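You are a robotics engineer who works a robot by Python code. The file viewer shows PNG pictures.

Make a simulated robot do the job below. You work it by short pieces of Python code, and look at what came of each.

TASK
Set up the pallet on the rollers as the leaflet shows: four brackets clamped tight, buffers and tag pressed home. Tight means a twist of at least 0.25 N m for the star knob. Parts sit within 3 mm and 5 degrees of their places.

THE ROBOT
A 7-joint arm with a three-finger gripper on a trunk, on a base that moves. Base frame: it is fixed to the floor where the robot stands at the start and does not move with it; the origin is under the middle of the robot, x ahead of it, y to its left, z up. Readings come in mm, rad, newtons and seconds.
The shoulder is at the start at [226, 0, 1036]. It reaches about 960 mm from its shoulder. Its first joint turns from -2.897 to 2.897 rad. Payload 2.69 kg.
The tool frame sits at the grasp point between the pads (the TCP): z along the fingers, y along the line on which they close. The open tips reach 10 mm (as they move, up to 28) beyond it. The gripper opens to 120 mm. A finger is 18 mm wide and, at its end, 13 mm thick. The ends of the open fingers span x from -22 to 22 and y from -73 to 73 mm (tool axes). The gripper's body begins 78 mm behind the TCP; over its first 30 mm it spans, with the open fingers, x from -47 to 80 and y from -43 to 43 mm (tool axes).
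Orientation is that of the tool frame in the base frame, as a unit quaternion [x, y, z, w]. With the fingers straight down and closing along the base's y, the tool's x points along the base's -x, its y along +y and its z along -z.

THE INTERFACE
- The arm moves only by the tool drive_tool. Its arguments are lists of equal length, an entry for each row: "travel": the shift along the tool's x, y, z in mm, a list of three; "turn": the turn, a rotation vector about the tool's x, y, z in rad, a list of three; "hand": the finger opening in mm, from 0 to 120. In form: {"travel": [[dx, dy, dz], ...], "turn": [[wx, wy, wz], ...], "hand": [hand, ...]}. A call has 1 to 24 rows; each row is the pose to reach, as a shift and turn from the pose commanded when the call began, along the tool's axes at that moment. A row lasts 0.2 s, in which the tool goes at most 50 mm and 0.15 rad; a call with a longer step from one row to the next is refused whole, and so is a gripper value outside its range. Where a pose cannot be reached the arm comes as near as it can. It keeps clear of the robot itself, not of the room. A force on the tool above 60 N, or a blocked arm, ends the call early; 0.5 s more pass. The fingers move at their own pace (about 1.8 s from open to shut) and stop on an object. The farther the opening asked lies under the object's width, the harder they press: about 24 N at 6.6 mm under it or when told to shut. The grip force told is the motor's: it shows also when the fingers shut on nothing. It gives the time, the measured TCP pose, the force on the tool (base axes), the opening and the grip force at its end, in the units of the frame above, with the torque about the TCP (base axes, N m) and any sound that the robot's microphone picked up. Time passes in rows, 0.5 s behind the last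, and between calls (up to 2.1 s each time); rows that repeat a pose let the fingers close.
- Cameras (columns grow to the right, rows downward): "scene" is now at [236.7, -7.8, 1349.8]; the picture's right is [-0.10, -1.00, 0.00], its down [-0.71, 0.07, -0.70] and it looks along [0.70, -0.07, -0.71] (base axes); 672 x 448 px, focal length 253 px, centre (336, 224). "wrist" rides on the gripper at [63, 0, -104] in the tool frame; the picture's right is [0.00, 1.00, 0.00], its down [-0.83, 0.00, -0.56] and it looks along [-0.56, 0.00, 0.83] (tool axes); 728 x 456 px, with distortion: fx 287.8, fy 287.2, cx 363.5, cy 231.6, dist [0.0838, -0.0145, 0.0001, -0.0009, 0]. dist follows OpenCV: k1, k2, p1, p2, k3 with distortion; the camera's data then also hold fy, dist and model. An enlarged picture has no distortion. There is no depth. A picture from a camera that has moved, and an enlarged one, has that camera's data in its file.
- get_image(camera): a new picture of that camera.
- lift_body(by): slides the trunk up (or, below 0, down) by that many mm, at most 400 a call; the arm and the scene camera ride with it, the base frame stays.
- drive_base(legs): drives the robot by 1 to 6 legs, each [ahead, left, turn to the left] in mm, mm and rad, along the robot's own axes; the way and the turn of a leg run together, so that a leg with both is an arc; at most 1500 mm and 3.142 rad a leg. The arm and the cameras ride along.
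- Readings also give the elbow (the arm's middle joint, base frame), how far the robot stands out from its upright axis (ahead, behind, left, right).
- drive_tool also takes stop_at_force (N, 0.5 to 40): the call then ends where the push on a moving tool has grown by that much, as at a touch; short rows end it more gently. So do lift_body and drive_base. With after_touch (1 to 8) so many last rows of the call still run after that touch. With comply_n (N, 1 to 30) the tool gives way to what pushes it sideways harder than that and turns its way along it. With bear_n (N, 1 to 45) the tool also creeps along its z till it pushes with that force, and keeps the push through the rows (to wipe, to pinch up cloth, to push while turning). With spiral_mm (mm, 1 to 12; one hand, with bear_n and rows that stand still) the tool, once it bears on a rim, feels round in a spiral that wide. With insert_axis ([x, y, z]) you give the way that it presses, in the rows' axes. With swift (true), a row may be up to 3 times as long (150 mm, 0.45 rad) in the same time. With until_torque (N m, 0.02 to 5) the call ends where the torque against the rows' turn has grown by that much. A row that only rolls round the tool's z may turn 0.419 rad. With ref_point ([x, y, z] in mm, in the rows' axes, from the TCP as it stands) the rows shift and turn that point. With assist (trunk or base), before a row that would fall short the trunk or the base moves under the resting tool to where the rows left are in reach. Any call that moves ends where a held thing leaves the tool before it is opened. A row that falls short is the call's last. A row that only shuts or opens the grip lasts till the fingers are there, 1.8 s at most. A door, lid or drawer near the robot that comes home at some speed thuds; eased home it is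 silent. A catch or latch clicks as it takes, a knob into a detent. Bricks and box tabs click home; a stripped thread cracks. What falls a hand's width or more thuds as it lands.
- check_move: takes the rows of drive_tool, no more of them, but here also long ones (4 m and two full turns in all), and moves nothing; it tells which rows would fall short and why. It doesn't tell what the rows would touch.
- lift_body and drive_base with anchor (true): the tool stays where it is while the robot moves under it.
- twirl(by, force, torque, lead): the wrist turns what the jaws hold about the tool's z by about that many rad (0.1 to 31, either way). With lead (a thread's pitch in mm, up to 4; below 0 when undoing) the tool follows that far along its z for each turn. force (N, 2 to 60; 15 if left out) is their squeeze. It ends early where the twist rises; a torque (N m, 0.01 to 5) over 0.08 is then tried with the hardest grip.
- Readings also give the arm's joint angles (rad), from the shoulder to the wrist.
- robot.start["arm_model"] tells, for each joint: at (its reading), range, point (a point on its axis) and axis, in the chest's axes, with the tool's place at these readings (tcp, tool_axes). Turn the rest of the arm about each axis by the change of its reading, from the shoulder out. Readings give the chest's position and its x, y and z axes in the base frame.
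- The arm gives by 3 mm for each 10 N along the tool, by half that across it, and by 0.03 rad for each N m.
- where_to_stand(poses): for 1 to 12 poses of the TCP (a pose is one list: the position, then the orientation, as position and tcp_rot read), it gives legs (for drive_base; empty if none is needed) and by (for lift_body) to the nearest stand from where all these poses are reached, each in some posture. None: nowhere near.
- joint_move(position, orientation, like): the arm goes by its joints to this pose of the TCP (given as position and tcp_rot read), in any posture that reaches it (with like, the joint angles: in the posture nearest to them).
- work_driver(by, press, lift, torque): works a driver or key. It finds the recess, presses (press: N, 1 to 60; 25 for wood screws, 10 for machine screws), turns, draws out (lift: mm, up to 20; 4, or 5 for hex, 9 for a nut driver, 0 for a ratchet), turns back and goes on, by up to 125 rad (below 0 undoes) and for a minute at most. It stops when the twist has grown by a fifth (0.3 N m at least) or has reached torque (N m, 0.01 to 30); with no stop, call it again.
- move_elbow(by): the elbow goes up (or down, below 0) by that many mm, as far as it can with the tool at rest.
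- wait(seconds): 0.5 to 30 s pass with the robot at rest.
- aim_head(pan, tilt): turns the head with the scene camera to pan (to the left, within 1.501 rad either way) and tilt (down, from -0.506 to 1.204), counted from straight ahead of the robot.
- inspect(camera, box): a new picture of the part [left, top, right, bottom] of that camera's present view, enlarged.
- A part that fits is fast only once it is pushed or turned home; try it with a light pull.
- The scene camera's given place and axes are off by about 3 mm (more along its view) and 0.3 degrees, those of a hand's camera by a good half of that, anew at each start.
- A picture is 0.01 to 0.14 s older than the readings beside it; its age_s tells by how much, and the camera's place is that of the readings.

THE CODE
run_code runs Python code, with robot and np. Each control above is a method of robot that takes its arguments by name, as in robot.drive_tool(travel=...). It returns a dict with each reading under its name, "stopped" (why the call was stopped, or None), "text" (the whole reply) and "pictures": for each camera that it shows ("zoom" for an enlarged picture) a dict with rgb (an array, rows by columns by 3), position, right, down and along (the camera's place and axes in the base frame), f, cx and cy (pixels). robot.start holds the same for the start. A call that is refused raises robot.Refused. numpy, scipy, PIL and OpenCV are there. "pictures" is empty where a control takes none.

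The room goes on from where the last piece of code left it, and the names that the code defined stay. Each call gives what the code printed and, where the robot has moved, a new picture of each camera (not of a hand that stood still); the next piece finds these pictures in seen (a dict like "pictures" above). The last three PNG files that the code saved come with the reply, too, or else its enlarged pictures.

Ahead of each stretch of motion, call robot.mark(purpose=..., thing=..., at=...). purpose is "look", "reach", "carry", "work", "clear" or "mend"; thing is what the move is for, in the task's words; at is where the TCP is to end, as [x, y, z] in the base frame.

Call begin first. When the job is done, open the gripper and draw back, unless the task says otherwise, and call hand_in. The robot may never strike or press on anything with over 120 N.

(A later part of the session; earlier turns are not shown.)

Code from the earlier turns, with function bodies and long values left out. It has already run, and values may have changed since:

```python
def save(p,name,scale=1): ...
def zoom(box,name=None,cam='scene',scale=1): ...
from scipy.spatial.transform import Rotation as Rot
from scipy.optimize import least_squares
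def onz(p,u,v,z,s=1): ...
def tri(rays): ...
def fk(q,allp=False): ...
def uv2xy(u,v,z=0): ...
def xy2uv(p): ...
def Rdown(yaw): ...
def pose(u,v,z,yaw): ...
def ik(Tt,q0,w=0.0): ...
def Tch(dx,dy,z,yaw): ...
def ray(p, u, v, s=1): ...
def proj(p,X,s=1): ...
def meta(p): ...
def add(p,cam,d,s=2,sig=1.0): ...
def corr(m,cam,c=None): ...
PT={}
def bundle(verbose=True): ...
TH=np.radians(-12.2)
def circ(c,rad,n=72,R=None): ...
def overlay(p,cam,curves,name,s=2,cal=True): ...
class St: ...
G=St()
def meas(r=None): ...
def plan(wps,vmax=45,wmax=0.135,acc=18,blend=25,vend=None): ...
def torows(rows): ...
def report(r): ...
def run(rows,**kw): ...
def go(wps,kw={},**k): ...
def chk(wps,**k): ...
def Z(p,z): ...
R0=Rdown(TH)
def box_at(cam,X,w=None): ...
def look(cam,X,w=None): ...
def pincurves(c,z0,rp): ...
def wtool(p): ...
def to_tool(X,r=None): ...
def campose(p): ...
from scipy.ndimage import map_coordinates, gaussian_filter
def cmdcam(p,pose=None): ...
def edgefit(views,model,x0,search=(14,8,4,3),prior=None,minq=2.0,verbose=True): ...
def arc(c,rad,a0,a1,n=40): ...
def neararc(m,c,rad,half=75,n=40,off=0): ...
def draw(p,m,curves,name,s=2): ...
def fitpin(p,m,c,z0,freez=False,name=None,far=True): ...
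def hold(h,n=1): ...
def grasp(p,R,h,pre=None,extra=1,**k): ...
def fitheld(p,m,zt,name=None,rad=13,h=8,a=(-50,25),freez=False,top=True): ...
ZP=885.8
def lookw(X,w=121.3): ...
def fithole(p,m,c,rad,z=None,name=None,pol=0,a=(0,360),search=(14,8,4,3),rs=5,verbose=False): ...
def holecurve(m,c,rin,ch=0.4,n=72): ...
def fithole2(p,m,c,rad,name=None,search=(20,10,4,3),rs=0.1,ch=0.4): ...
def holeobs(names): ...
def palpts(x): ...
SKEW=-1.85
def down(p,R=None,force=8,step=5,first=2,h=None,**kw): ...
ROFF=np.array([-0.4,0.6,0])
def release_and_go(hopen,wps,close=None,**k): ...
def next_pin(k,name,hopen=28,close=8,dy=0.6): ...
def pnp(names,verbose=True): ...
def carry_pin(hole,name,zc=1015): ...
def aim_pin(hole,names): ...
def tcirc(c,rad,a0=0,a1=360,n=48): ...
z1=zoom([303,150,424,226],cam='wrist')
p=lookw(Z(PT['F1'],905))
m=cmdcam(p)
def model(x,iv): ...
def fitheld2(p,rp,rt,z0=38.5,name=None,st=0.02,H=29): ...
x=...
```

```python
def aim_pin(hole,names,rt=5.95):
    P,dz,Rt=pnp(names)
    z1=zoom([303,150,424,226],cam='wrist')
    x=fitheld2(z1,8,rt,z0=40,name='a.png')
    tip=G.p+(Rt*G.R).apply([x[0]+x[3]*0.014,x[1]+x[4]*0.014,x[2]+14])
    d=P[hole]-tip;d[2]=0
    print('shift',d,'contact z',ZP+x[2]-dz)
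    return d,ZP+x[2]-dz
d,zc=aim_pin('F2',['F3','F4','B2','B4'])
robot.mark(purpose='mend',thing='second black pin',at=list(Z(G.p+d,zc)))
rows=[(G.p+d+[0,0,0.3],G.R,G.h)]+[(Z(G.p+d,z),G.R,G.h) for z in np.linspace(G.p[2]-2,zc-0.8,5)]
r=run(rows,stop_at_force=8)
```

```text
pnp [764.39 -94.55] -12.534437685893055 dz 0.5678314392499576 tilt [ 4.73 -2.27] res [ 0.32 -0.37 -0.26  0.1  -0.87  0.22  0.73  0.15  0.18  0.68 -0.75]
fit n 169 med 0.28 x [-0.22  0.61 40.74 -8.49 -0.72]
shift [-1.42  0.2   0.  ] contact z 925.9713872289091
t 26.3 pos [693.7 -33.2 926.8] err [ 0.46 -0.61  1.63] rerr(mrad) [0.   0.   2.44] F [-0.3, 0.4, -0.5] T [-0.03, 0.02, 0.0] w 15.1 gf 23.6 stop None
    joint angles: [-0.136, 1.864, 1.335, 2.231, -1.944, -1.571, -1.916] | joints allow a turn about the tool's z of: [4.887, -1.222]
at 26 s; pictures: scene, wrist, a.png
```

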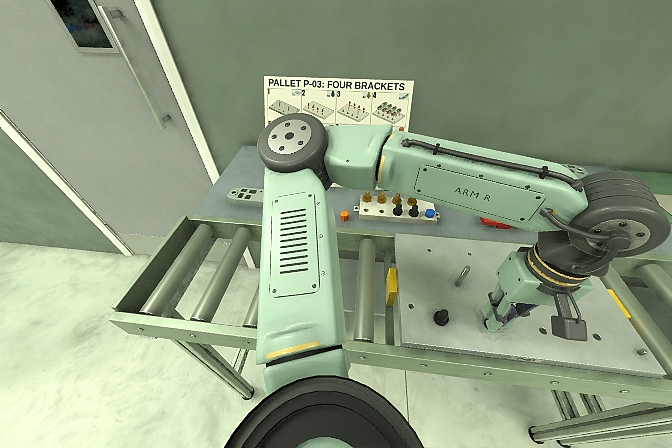

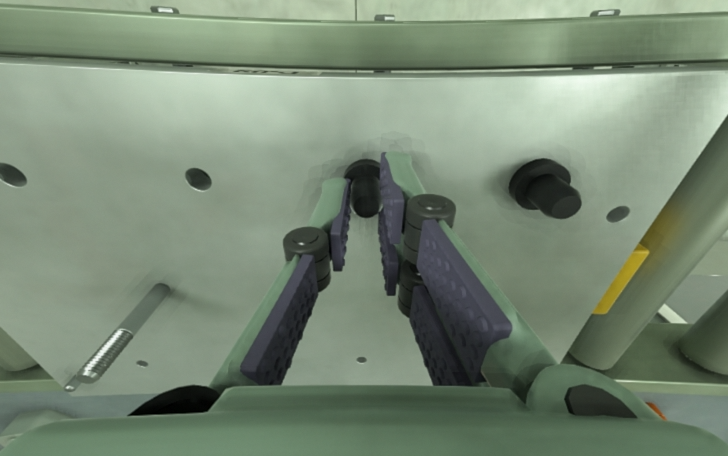

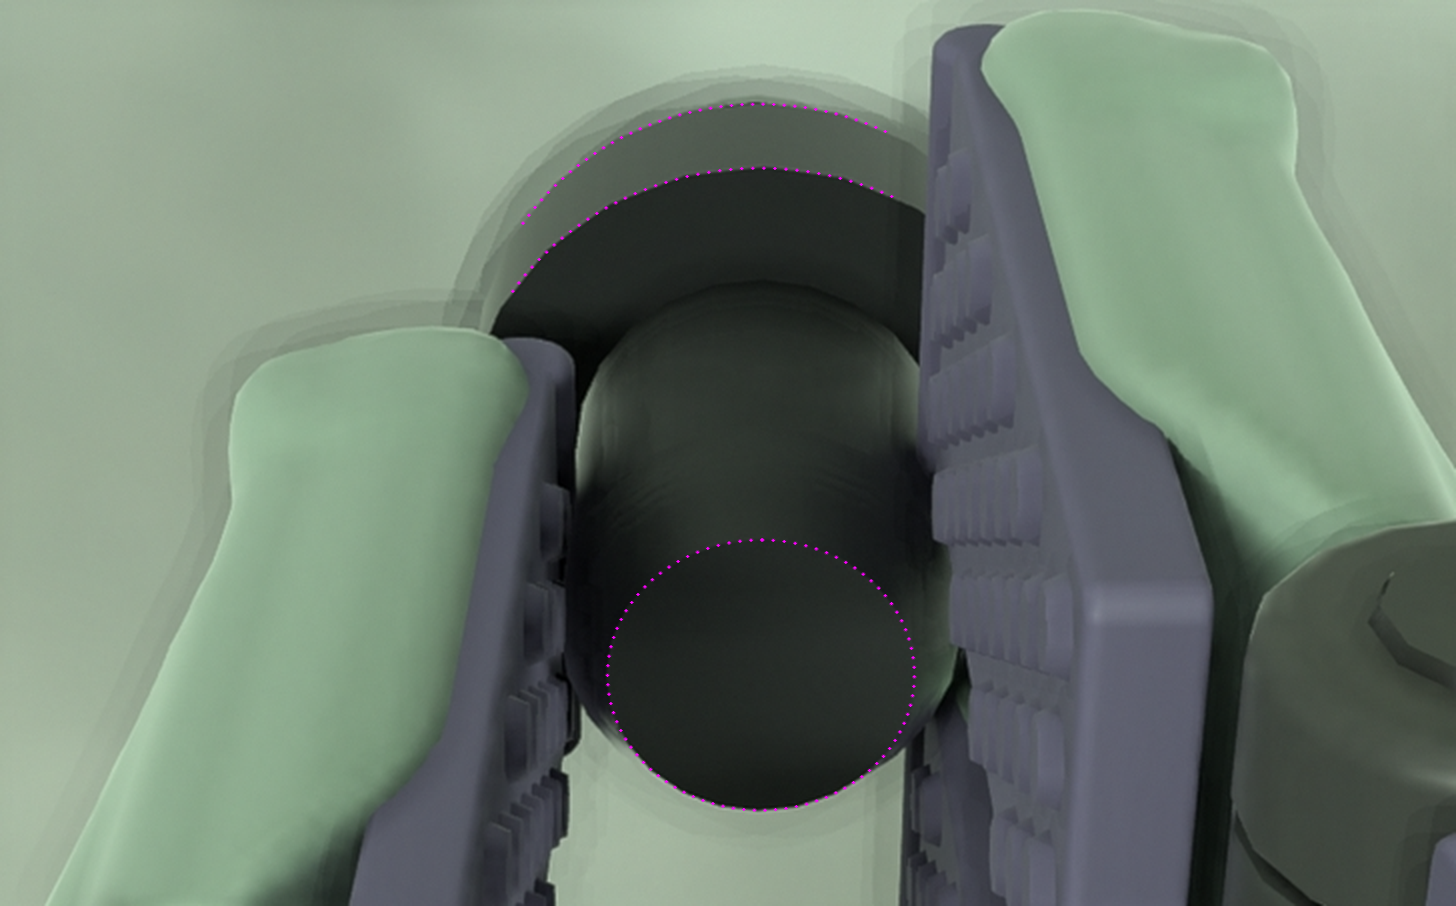

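```python
P,dz,Rt=pnp(['F3','B2','B4'])
gap=G.p[2]+dz-40.7-ZP;print('gap',gap)
def next_pin(k,name,hopen=28,close=8,dy=0.6,sink=0.0,zg=919.5):
    tgt=Z(PT[k]+ROFF,zg)-R0.apply([0,dy,0])
    robot.mark(purpose='reach',thing=name,at=list(tgt))
    p0=G.p.copy();h0=G.h
    rows=[]
    if sink>0.3: rows.append((p0-[0,0,sink],G.R,h0));G.p=p0-[0,0,sink]
    rows+=hold(hopen);G.h=hopen
    rows+=plan([(Z(G.p,990),None,None),(Z(tgt,990),R0,None),(tgt,None,None)],blend=35,acc=15,vend=5)
    rows+=[(rows[-1][0],rows[-1][1],close)]*2
    G.p=p0
    return run(rows)
assert gap<2.5
r=next_pin('k3','third black pin',sink=gap,zg=918.5)
assert 13.5<r['width']<16.5
r=carry_pin('F3','third black pin')
d,zc=aim_pin('F3',['F3','F4','B3','B1'])
```

```text
pnp [764.71 -94.46] -12.558607525084035 dz 1.5837093868063654 tilt [ 4.8  -3.54] res [-0.    0.01  0.02 -0.   -0.01 -0.02  0.2   0.36 -0.08]
gap 0.2550966157155017
t 31.0 pos [1011.7   56.9  918.6] err [2.19 0.75 0.1 ] rerr(mrad) [0.   0.   2.65] F [0.5, -0.6, 0.4] T [0.01, -0.04, 0.04] w 15.1 gf 15.5 stop None
    mean force: [0.11, 0.12, 0.09] | joint angles: [-0.382, 1.74, 1.436, 1.573, -1.742, -1.703, -1.0] | joints allow a turn about the tool's z of: [4.014, -2.094]
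t 34.2 pos [ 674.4 -120.6  980.5] err [ 0.22 -0.16 -0.5 ] rerr(mrad) [ 1.99 -0.21  2.44] F [-0.5, -0.7, -0.9] T [0.0, -0.03, 0.01] w 15.1 gf 15.4 stop None
    joint angles: [0.134, 1.941, 1.333, 1.936, -2.002, -1.648, -1.92] | joints allow a turn about the tool's z of: [4.887, -1.047]
pnp [765.48 -94.18] -12.534096144891247 dz 0.4358813047206383 tilt [ 6.13 -3.47] res [ 0.04 -1.72 -0.26  0.74  2.84 -0.31 -0.81  0.93  0.53  0.38 -0.84]
fit n 162 med 0.26 x [ 0.39  0.45 37.91 -8.95 -4.17]
shift [1.19 0.38 0.  ] contact z 923.2693294439971
at 34 s; pictures: scene, wrist, a.png
```

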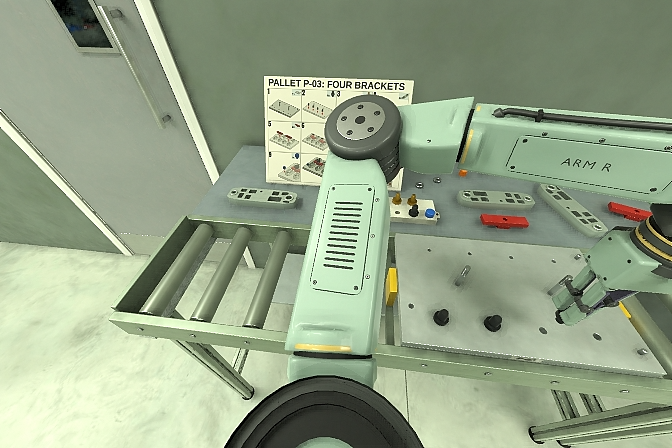

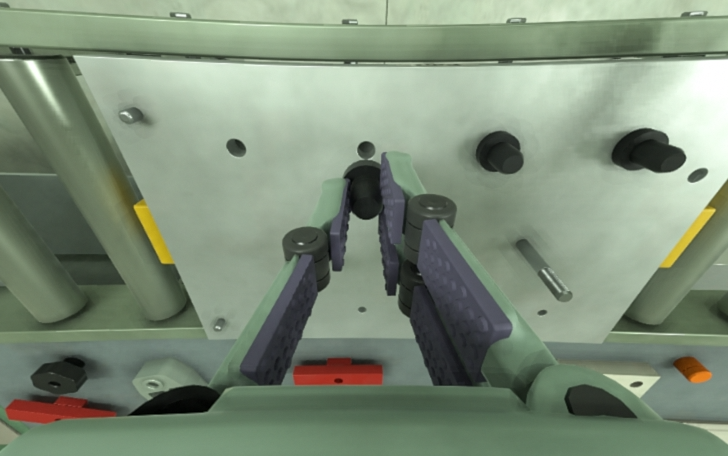

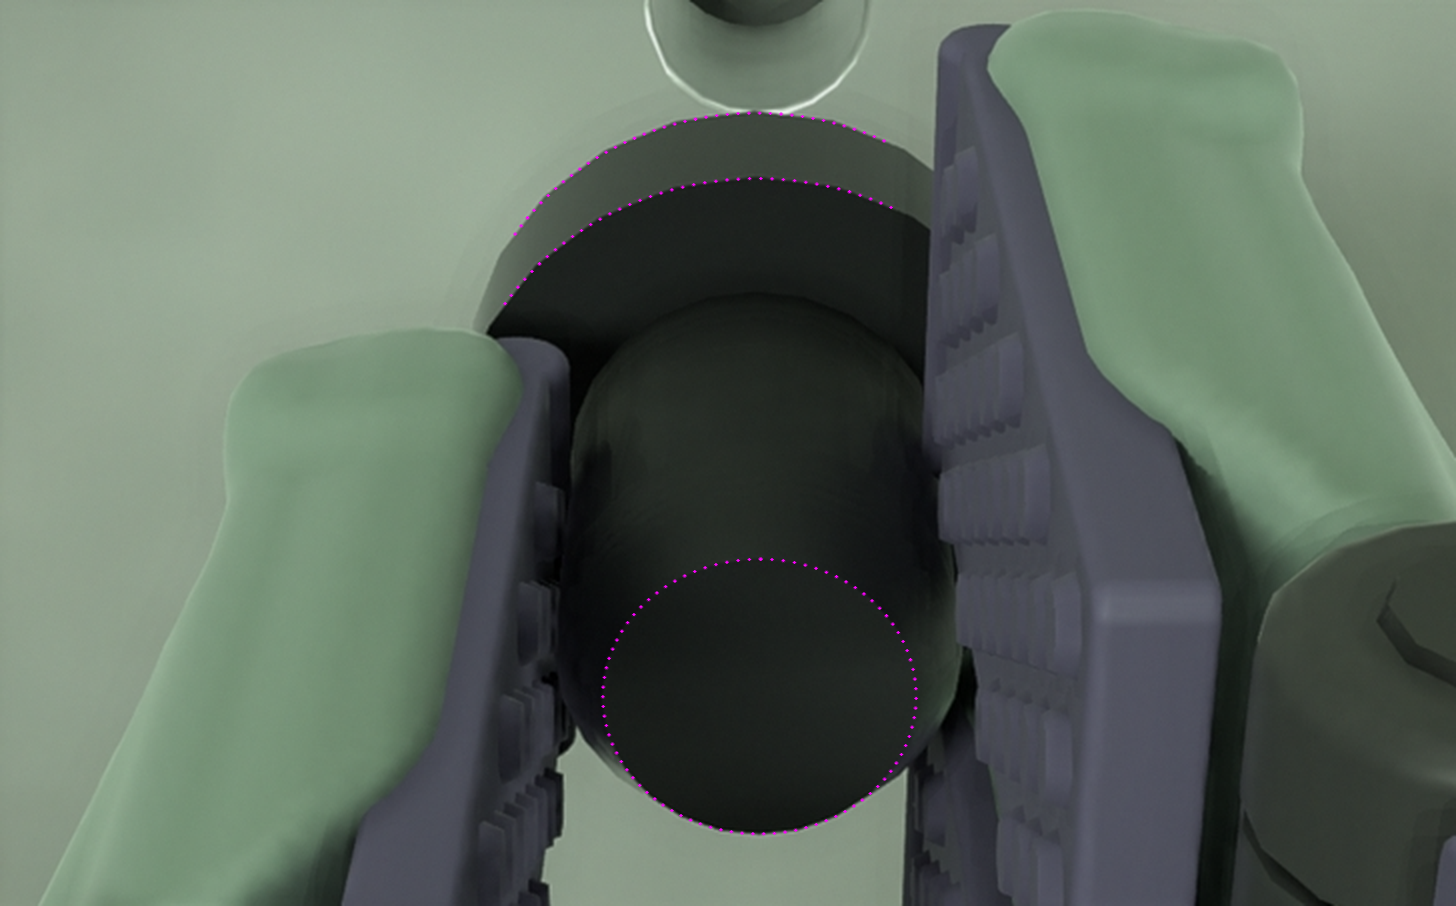

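```python
def seat(d,zc,force=8,over=1.0):
    rows=[(G.p+d-[0,0,1],G.R,G.h)]+[(Z(G.p+d,z),G.R,G.h) for z in np.linspace(G.p[2]-1,zc-over,6)[1:]]
    e0=meas()[0]-G.p
    r=run(rows,stop_at_force=force)
    if r['stopped']: G.p[2]=meas()[0][2]-e0[2];print('   stopped at z',G.p[2])
    return r
r=go([(Z(G.p+d,zc+19),None,None)],acc=12)
d,zc=aim_pin('F3',['F4','B3','B1'])
if np.linalg.norm(d)<1.5: r=seat(d,zc)
```

```text
t 35.3 pos [ 676.7 -119.7  943.2] err [1.32 0.36 0.93] rerr(mrad) [0.   0.   2.65] F [-0.6, 0.4, -1.1] T [-0.06, -0.02, -0.01] w 15.1 gf 15.4 stop None
    joint angles: [0.127, 1.904, 1.398, 1.986, -1.946, -1.588, -1.932] | joints allow a turn about the tool's z of: [4.887, -1.047]
pnp [765.19 -95.47] -12.482538500329698 dz 1.5740225427247885 tilt [ 4.99 -0.32] res [-0.04 -0.    0.11 -0.05 -0.05  0.05  0.25  1.17 -0.08]
fit n 159 med 0.27 x [ 0.37  0.44 37.99 -7.68 -4.53]
shift [-0.11 -1.29  0.  ] contact z 922.2200094955956
t 36.8 pos [ 674.6 -121.2  922.4] err [-0.67  0.15  1.18] rerr(mrad) [-0.21 -1.99  2.44] F [-0.4, 1.8, 3.0] T [0.07, 0.01, 0.0] w 15.0 gf 15.3 stop None
    joint angles: [0.136, 1.878, 1.433, 2.0, -1.906, -1.564, -1.943] | joints allow a turn about the tool's z of: [4.887, -1.047]
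at 37 s; pictures: scene, wrist, a.png
```

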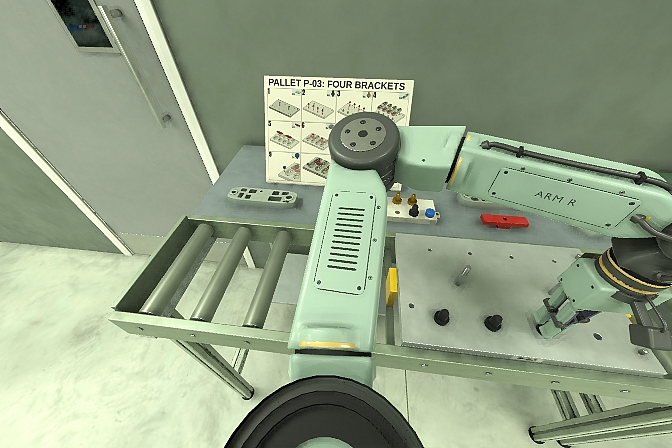

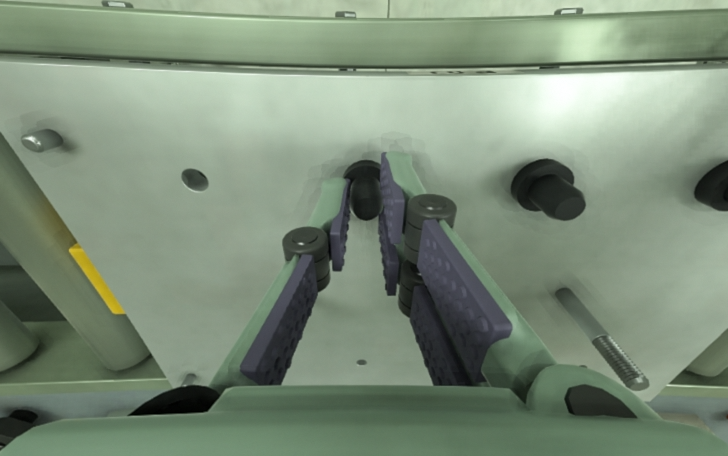

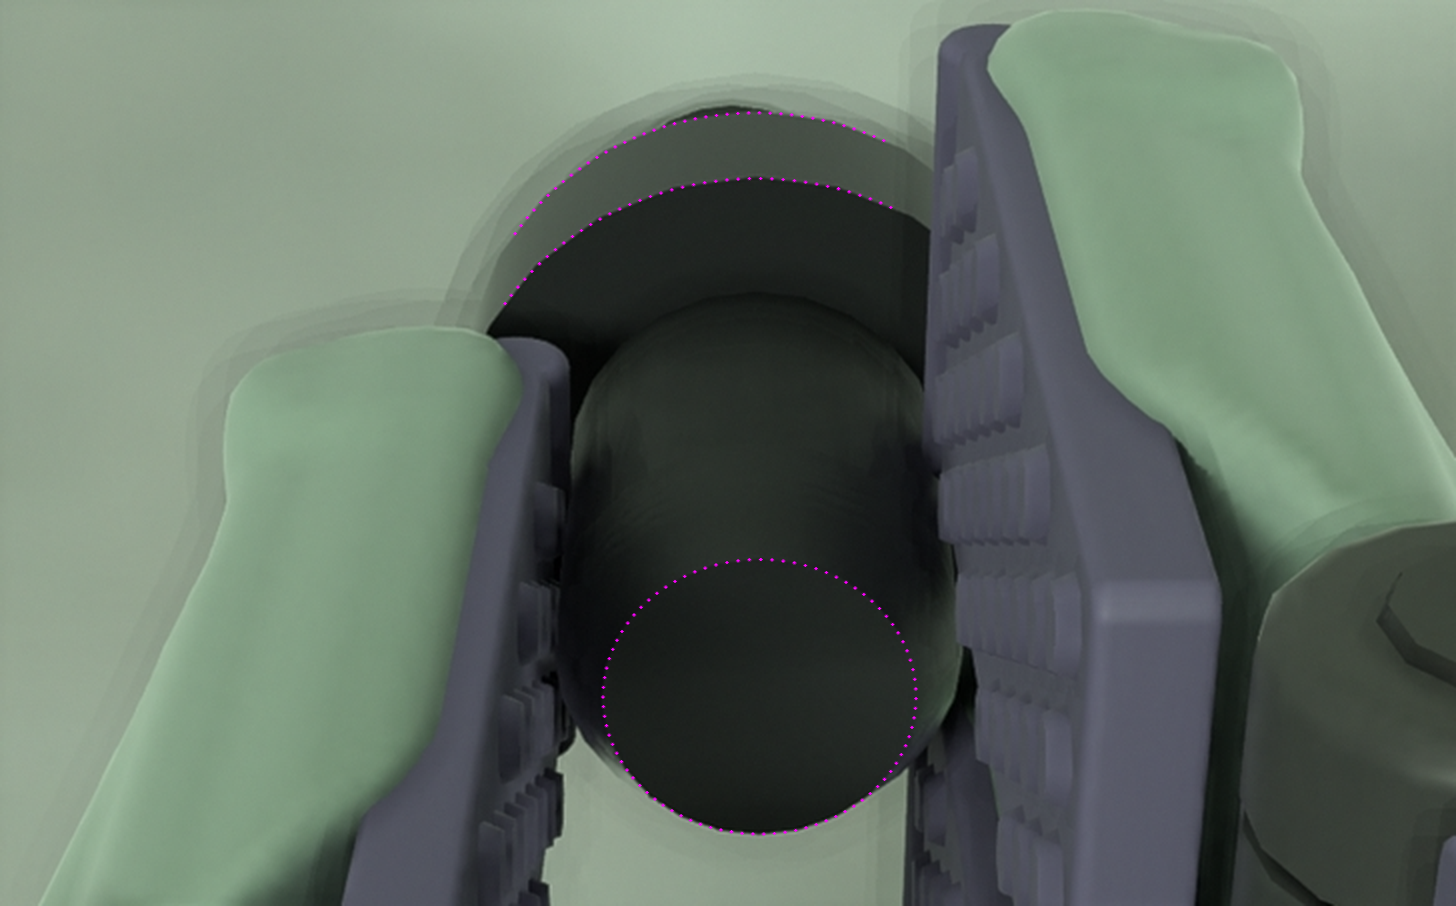

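```python
SEATED={'F1','F2','F3'}
def fitseated(k,c=None,name=None):
    c=Z(PT[k],ZP) if c is None else c
    rt=5.95 if k[0]=='F' else RTG
    p=lookw(c+[0,0,14],150);m=cmdcam(p)
    def model(x,iv): return [(neararc(m,[x[0],x[1],x[2]],12.93,70),0),(neararc(m,[x[0],x[1],x[2]+8],12.93,70),0),(arc([x[0],x[1],x[2]+29],rt,0,6.28,72),0)]
    x=edgefit([(p['rgb'],m)],model,c+[0.6,0.3,-1.2],prior=[50,50,2],minq=0.5,search=(20,10,5,3),verbose=False)
    if name: draw(p,m,model(x,0),name)
    return p,proj(m,x)[0],x
RTG=3.95
def pnp(names,verbose=True):
    ho=holeobs([k for k in names if k not in SEATED])
    for k in names:
        if k in SEATED: ho[k]=fitseated(k)
    def res(x):
        P=palpts([x[0],x[1],x[2],165,SKEW]);o=[]
        pose=(G.p+[0,0,x[3]],Rot.from_rotvec([x[4],x[5],0])*G.R)
        for k,(p,uv,_) in ho.items():
            o+=list((proj(cmdcam(p,pose),P[k])[0]-uv)/(1.5 if k in SEATED else 0.25))
        return o+[(x[4]-.005)/.002,(x[5]+.003)/.002,(x[3]-1.2)/1.0,(x[2]-np.radians(-12.53))/0.002]
    s=least_squares(res,[764,-94,TH,0,0,0],x_scale=[1,1,.01,1,.01,.01],loss='soft_l1');x=s.x
    if verbose: print('pnp',x[:2],np.degrees(x[2]),'dz',x[3],'tilt',x[4:]*1000,'res',list(ho),s.fun)
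    return palpts([*x[:3],165,SKEW]),x[3],Rot.from_rotvec([x[4],x[5],0])
def carry_pin(hole,name,zc=1005,off=(0.7,0.0,0),zh=944):
    robot.mark(purpose='carry',thing=name,at=list(Z(PT[hole],ZP+38)))
    tgt=Z(PT[hole],zh)+off
    return go([(Z(G.p,zc),None,None),(Z(tgt,zc),None,None),(tgt,None,None)],blend=35,acc=12,vend=7)
r=next_pin('k4','fourth black pin',zg=919)
assert 13.5<r['width']<16.5
r=carry_pin('F4','fourth black pin',zc=1012,off=(0.7,-0.7,0))
d,zc=aim_pin('F4',['F3','F2','B4'])
```

```text
t 42.4 pos [1000.2   15.9  918. ] err [-0.57  1.26 -1.  ] rerr(mrad) [0.   0.   2.44] F [-0.1, 0.4, 0.3] T [0.0, -0.02, 0.01] w 15.0 gf 23.6 stop None
    mean force: [-0.48, -0.15, -0.13] | joint angles: [-0.286, 1.73, 1.431, 1.534, -1.726, -1.716, -1.058] | joints allow a turn about the tool's z of: [4.014, -2.094]
t 46.1 pos [ 656.2 -208.4  944.4] err [0.51 0.8  0.4 ] rerr(mrad) [0.   0.   2.44] F [-0.2, -0.6, -0.5] T [0.01, 0.02, 0.01] w 15.4 gf 24.2 stop None
    joint angles: [0.393, 1.89, 1.482, 1.703, -1.901, -1.613, -1.904] | joints allow a turn about the tool's z of: [4.887, -1.222]
pnp [765.06 -95.33] -12.41065798478961 dz 0.8079615796794086 tilt [ 5.34 -2.78] res ['B4', 'F3', 'F2'] [-0.01 -0.02  0.15 -0.56 -0.08  0.62  0.17  0.11 -0.39  1.04]
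fit n 99 med 1.0 x [   6.53    1.39   22.31 -124.57   24.93]
shift [ 4.19 -2.25  0.  ] contact z 907.3002430539333
at 46 s; pictures: scene, wrist, a.png
```

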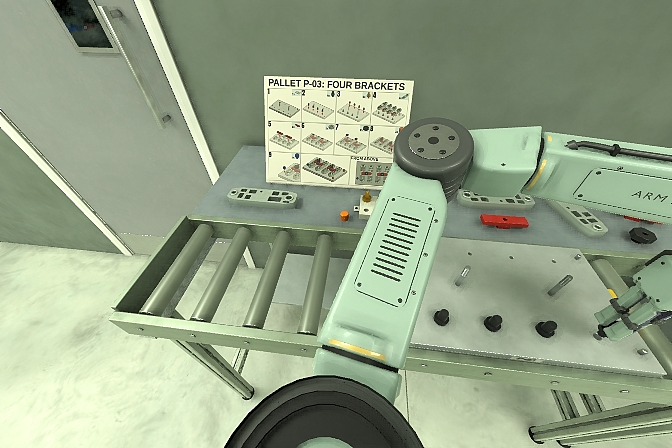

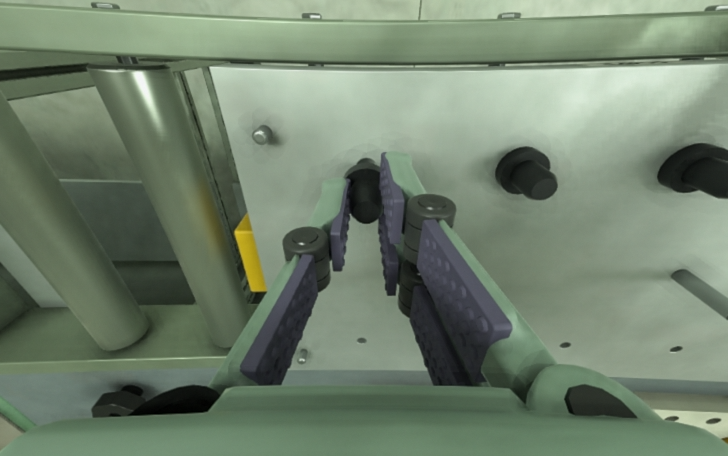

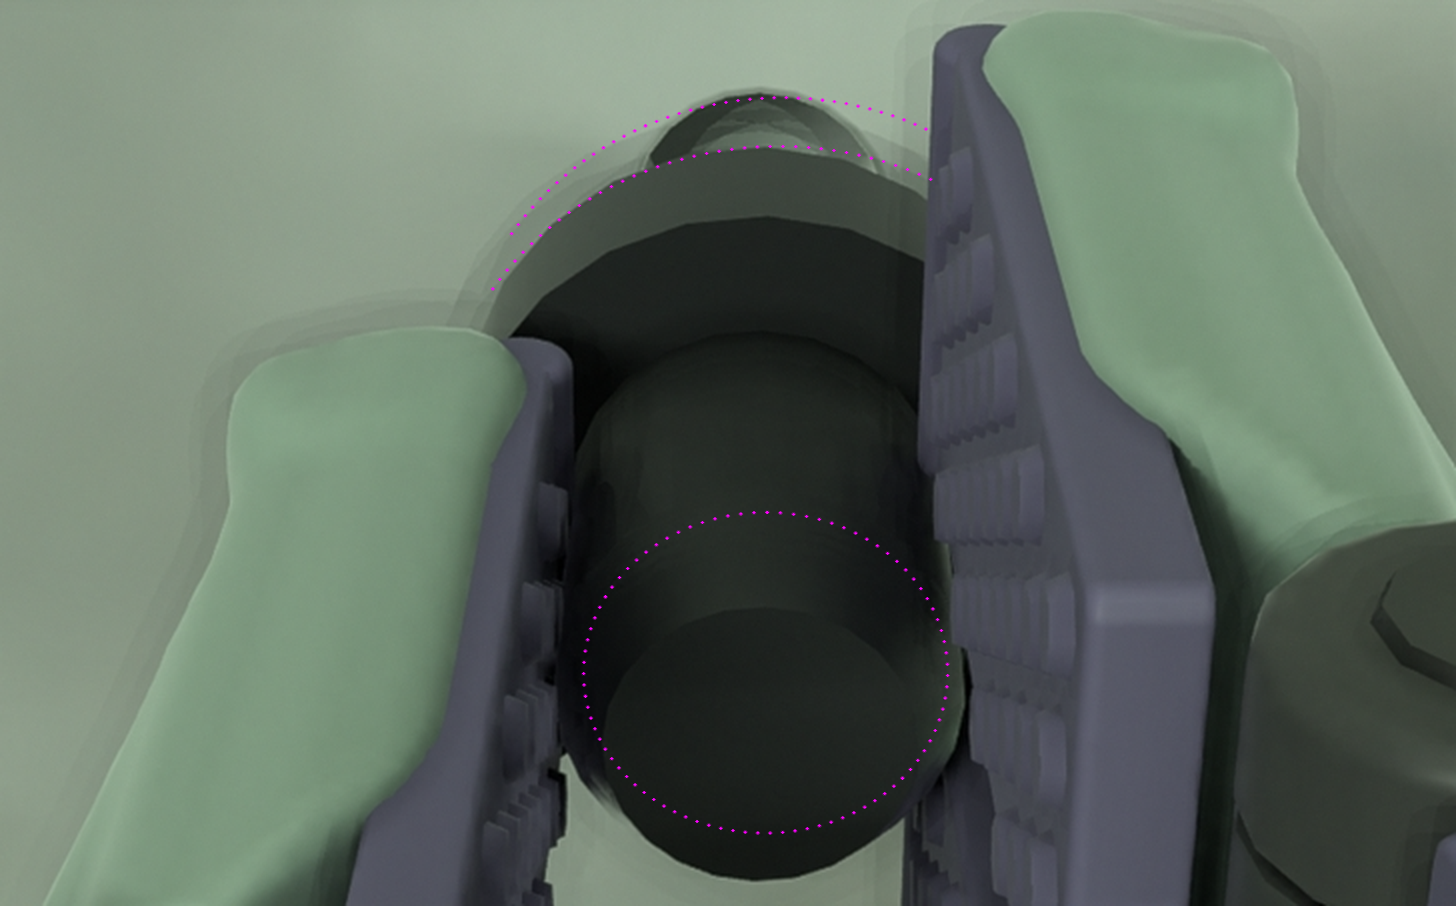

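```python
import itertools
def gradmag(rgb,s=1.5):
    im=gaussian_filter(np.sqrt(rgb.astype(float)),(s,s,0));gy,gx=np.gradient(im,axis=(0,1));return gx,gy
def score(gxy,m,curves,cap=0.25):
    gx,gy=gxy;tot=0;N=0
    for C,_ in curves:
        uv=proj(m,C);t=np.gradient(uv,axis=0);t/=np.linalg.norm(t,axis=1)[:,None]+1e-9
        i=np.clip(uv[:,1].astype(int),0,gx.shape[0]-1);j=np.clip(uv[:,0].astype(int),0,gx.shape[1]-1)
        g=np.linalg.norm(gx[i,j]*t[:,1:2]-gy[i,j]*t[:,0:1],axis=1)/np.sqrt(3)
        tot+=np.minimum(g,cap).sum();N+=len(g)
    return tot/N
def coarse(p,m,model,x0,grids,cap=0.25,s=1.5):
    g=gradmag(p['rgb'],s);best=(-1,None)
    for dx in itertools.product(*grids):
        x=np.array(x0,float);x[:len(dx)]+=dx;sc_=score(g,m,model(x,0),cap)
        if sc_>best[0]: best=(sc_,x)
    return best[1]
def fitheld2(p,rp,rt,z0=39,name=None,st=0.02,H=29):
    m=cmdcam(p)
    def model(x,iv):
        t=x[3:5]/1000
        c=lambda dz:[x[0]+t[0]*dz,x[1]+t[1]*dz,x[2]+dz]
        return [(tcirc(c(0),12.93,-50,22,40),0),(tcirc(c(-8),12.93,-50,22,40),0),(tcirc(c(-H),rt,0,360,90),0)]
    x0=coarse(p,m,model,[0,0.5,z0,-7,0],[np.arange(-3,3.1,0.2),np.arange(-0.6,1.3,0.3),np.arange(-3,3.1,0.6)])
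    x=edgefit([(p['rgb'],m)],model,x0,prior=[50,50,3,st*1000,st*1000],search=(5,3,3),minq=0.5)
    if name: draw(p,m,model(x,0),name)
    return x
d,zc=aim_pin('F4',['F3','B4','B2','B1'])
```

```text
pnp [765.16 -95.22] -12.49217525098394 dz 0.8719143747558997 tilt [ 5.52 -2.07] res ['B4', 'B2', 'B1', 'F3'] [ 0.22  0.16 -1.07 -0.18  0.37  0.09  1.24 -0.4   0.26  0.46 -0.33  0.33]
fit n 164 med 0.25 x [-0.64  0.46 36.37 -2.82 -5.56]
shift [-0.92  0.41  0.  ] contact z 921.2992657833354
at 46 s; pictures: a.png
```

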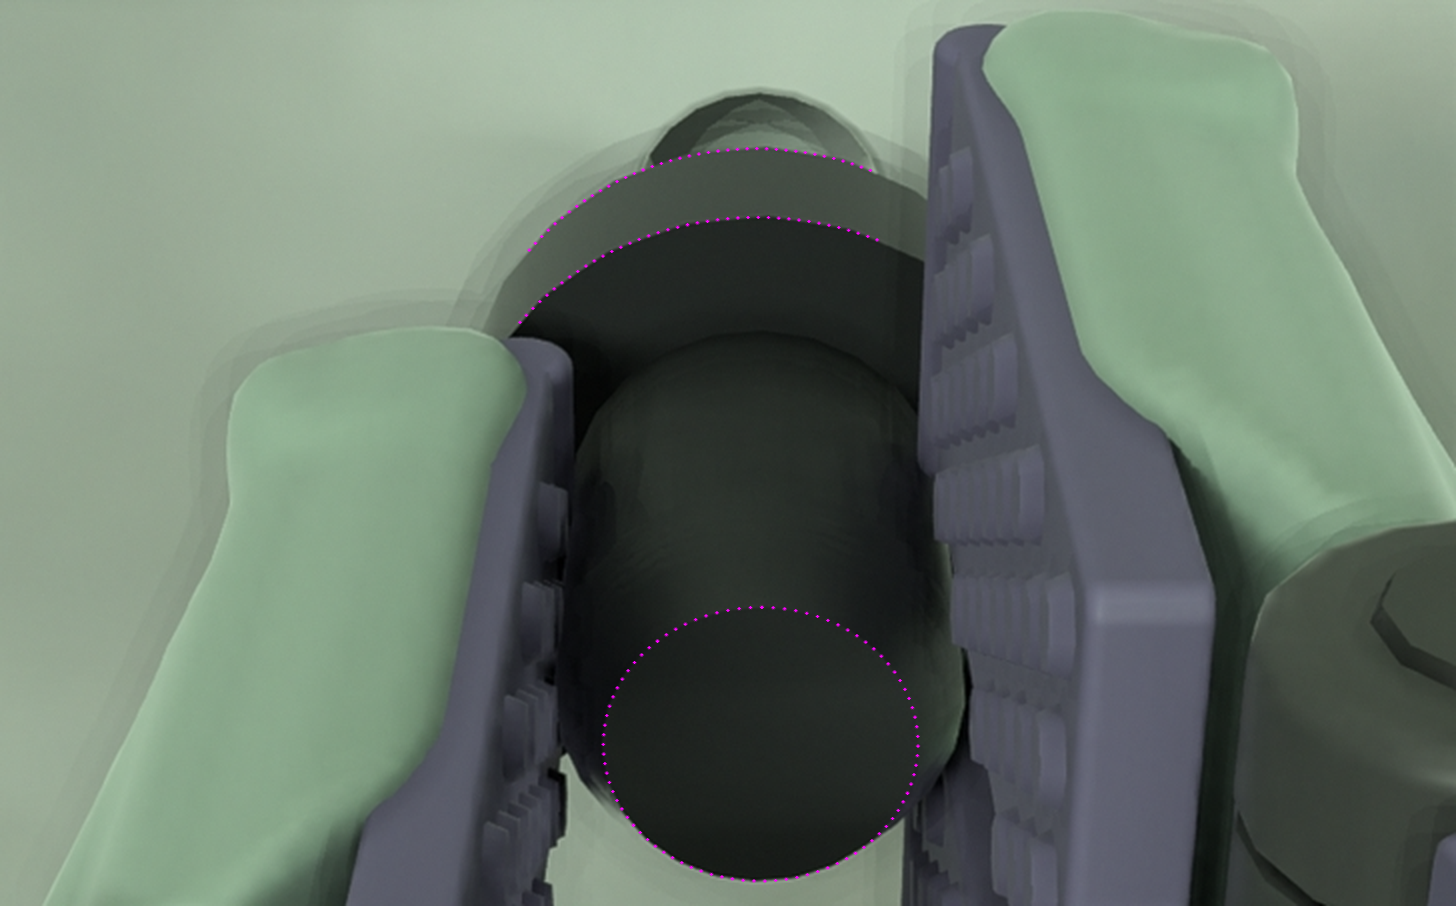

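```python
r=seat(d*0.85,zc)
```

```text
t 47.7 pos [ 656.  -208.5  920.4] err [1.09 0.35 0.1 ] rerr(mrad) [-0.21 -1.99  2.44] F [-0.1, 0.3, 3.0] T [0.05, 0.06, 0.02] w 14.9 gf 23.9 stop None
    joint angles: [0.391, 1.859, 1.508, 1.73, -1.864, -1.587, -1.92] | joints allow a turn about the tool's z of: [4.887, -1.222]
at 48 s; pictures: scene, wrist
```

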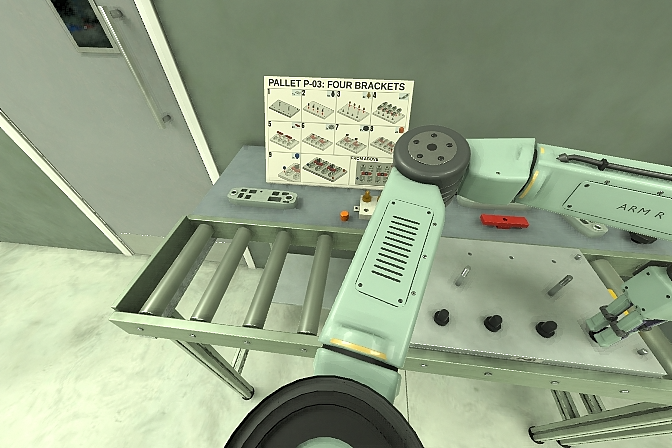

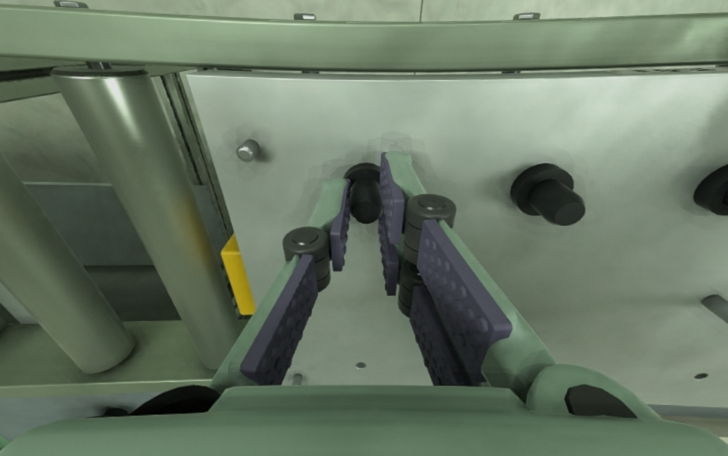

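```python
SEATED.add('F4')
r=next_pin('g1','first brass pin',hopen=26,close=4,dy=0.8,zg=920)
assert 9<r['width']<12.5
r=carry_pin('B1','first brass pin',zc=982,off=(0.9,0.2,0),zh=947)
d,zc=aim_pin('B1',['B2','B3'],rt=RTG)
```

```text
t 53.4 pos [1072.4  128.2  918.9] err [ 0.6  -0.22 -1.1 ] rerr(mrad) [ 1.99 -0.21  2.65] F [-0.2, 0.5, 0.2] T [0.01, 0.04, -0.02] w 10.2 gf 18.9 stop None
    mean force: [0.01, 0.56, -0.05] | joint angles: [-0.459, 1.738, 1.454, 1.419, -1.719, -1.71, -0.766] | joints allow a turn about the tool's z of: [3.665, -2.269]
t 56.0 pos [874.4  18.3 947.5] err [ 0.99 -0.42  0.5 ] rerr(mrad) [0.21 1.99 2.65] F [-0.2, -0.2, -0.5] T [-0.02, -0.01, -0.01] w 10.2 gf 19.2 stop None
    joint angles: [-0.386, 1.838, 1.365, 1.927, -1.894, -1.665, -1.372] | joints allow a turn about the tool's z of: [4.363, -1.745]
pnp [764.2 -93.9] -12.582574059962642 dz 1.0702168881761807 tilt [ 4.82 -2.96] res ['B2', 'B3'] [-0.01 -0.06  0.01  0.06 -0.09  0.02 -0.13 -0.46]
fit n 172 med 0.25 x [ 0.24  0.84 37.41 -3.86  2.21]
shift [ 0.36 -0.87  0.  ] contact z 922.139159455761
at 56 s; pictures: scene, wrist, a.png
```

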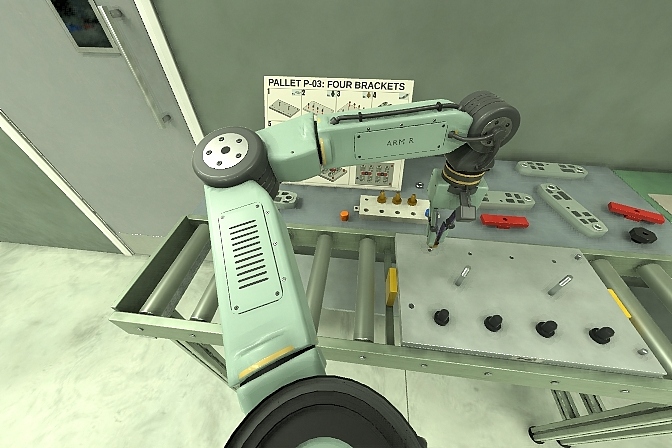

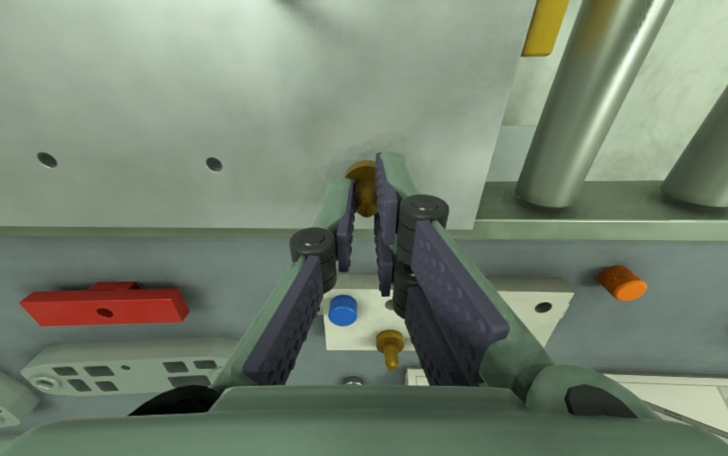

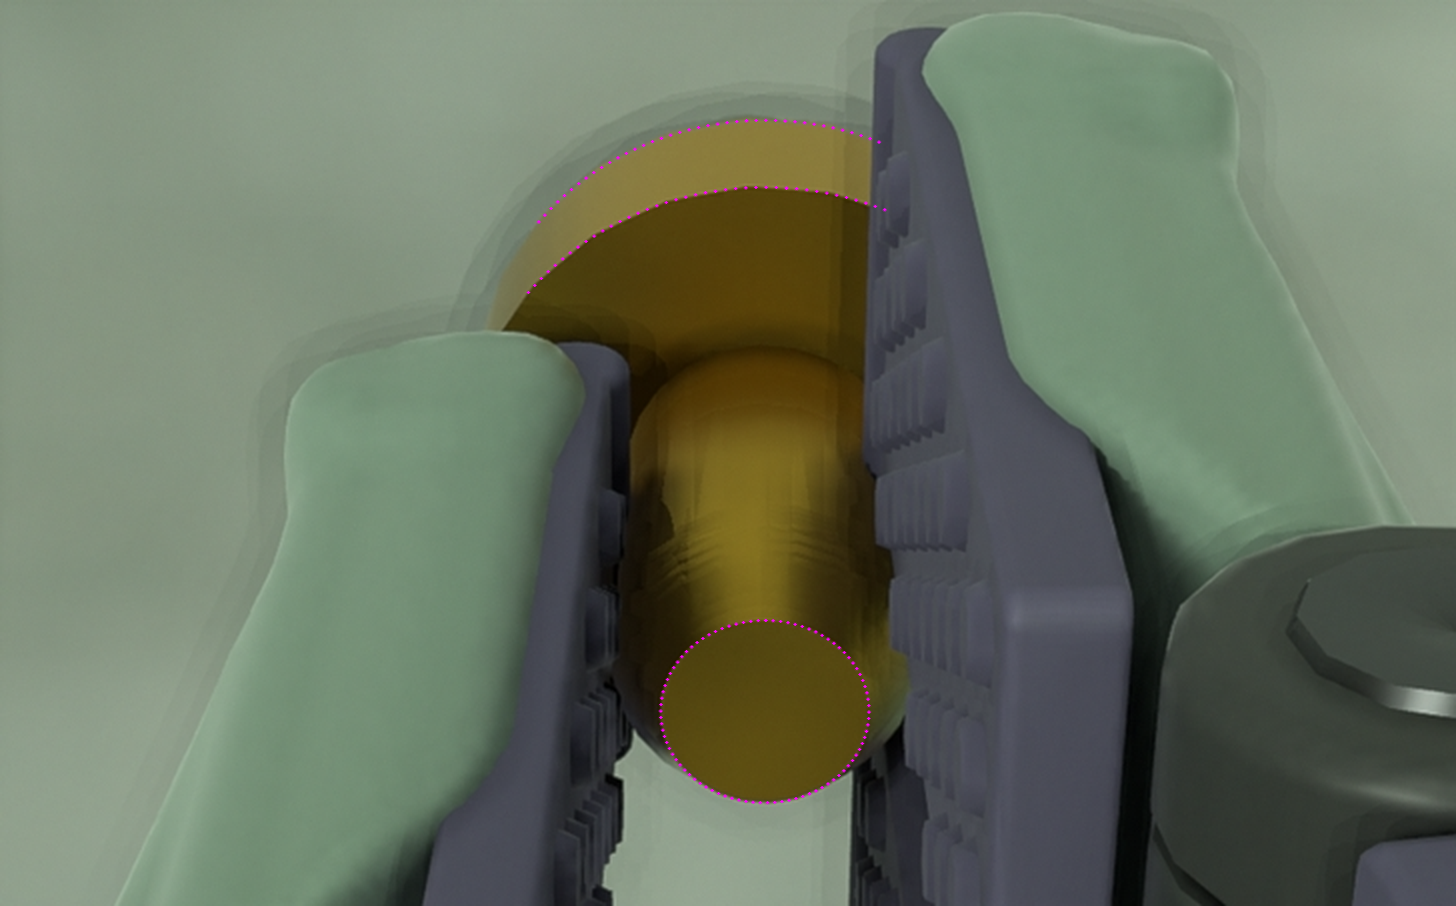

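```python
P,dz,Rt=pnp(['B2','B3'])
pose=(G.p+[0,0,dz],Rt*G.R)
z1=zoom([333,145,397,185],cam='wrist')
im=z1['rgb'].astype(float);z1b=dict(z1);z1b['rgb']=np.clip((im-60)*2.2,0,255).astype(np.uint8)
draw(z1b,cmdcam(z1,pose),[arc(P['B1'],4.7,0,6.28,30)],'a.png')
z2=zoom([420,160,541,236],cam='wrist')
save(z2,'b.png',2)
```

```text
pnp [764.2  -93.87] -12.587131022085329 dz 1.050243456949641 tilt [ 4.82 -2.96] res ['B2', 'B3'] [-0.01 -0.06  0.01  0.06 -0.09  0.02 -0.15 -0.5 ]
at 56 s; pictures: a.png, b.png
```

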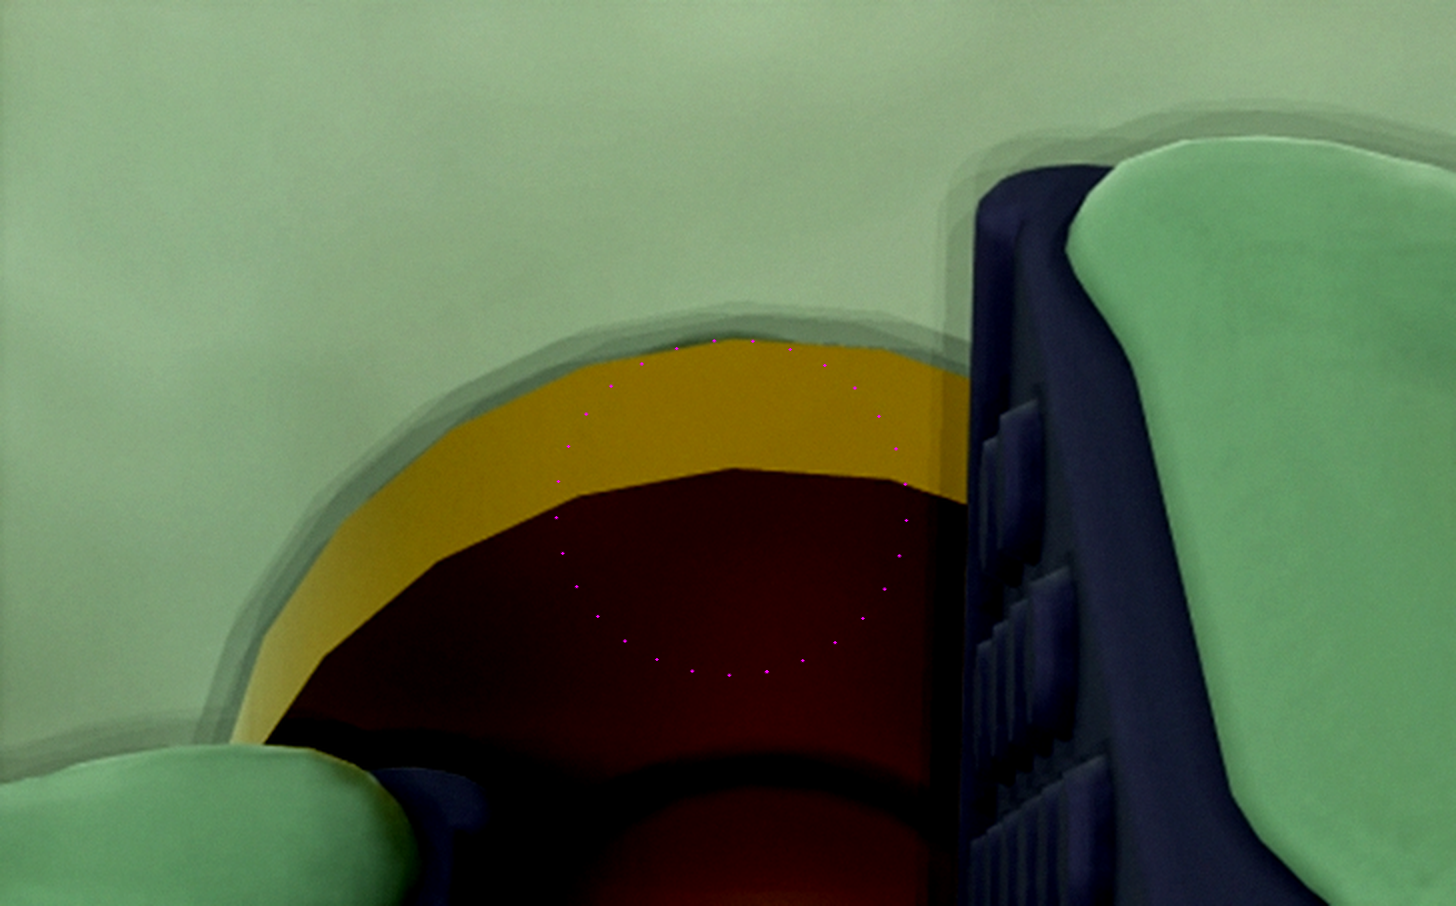

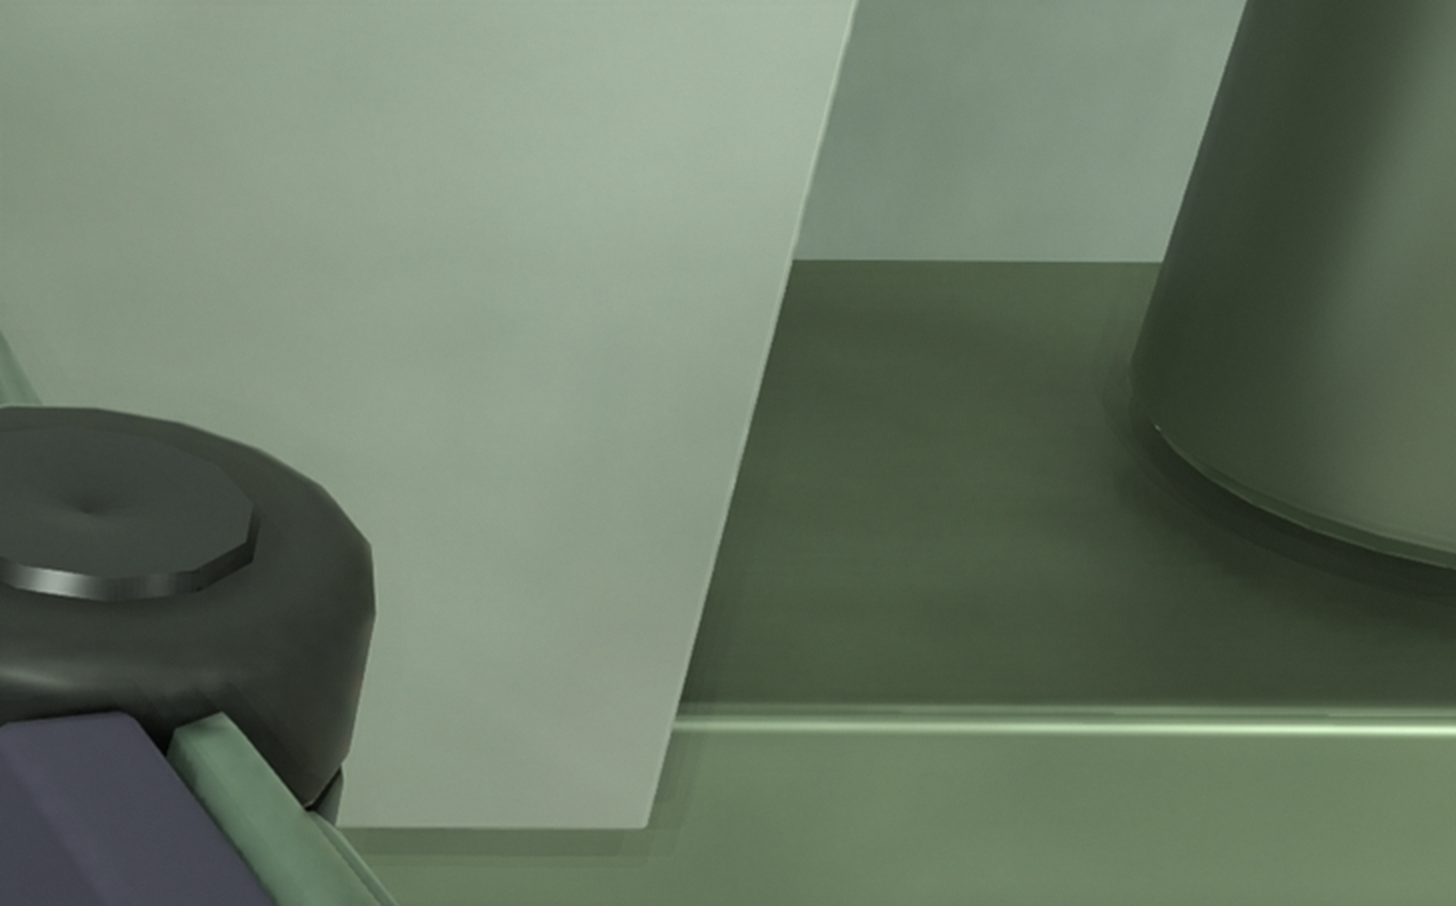

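```python
r=seat(np.array([0.15,-0.75,0]),zc)
```

```text
t 57.5 pos [874.6  17.7 923.2] err [ 1.04 -0.27  2.06] rerr(mrad) [0.   0.   2.65] F [0.3, 0.8, 4.0] T [-0.02, 0.01, -0.02] w 10.2 gf 18.7 stop None
    joint angles: [-0.387, 1.819, 1.412, 1.95, -1.861, -1.623, -1.375] | joints allow a turn about the tool's z of: [4.363, -1.745]
at 58 s; pictures: scene, wrist
```

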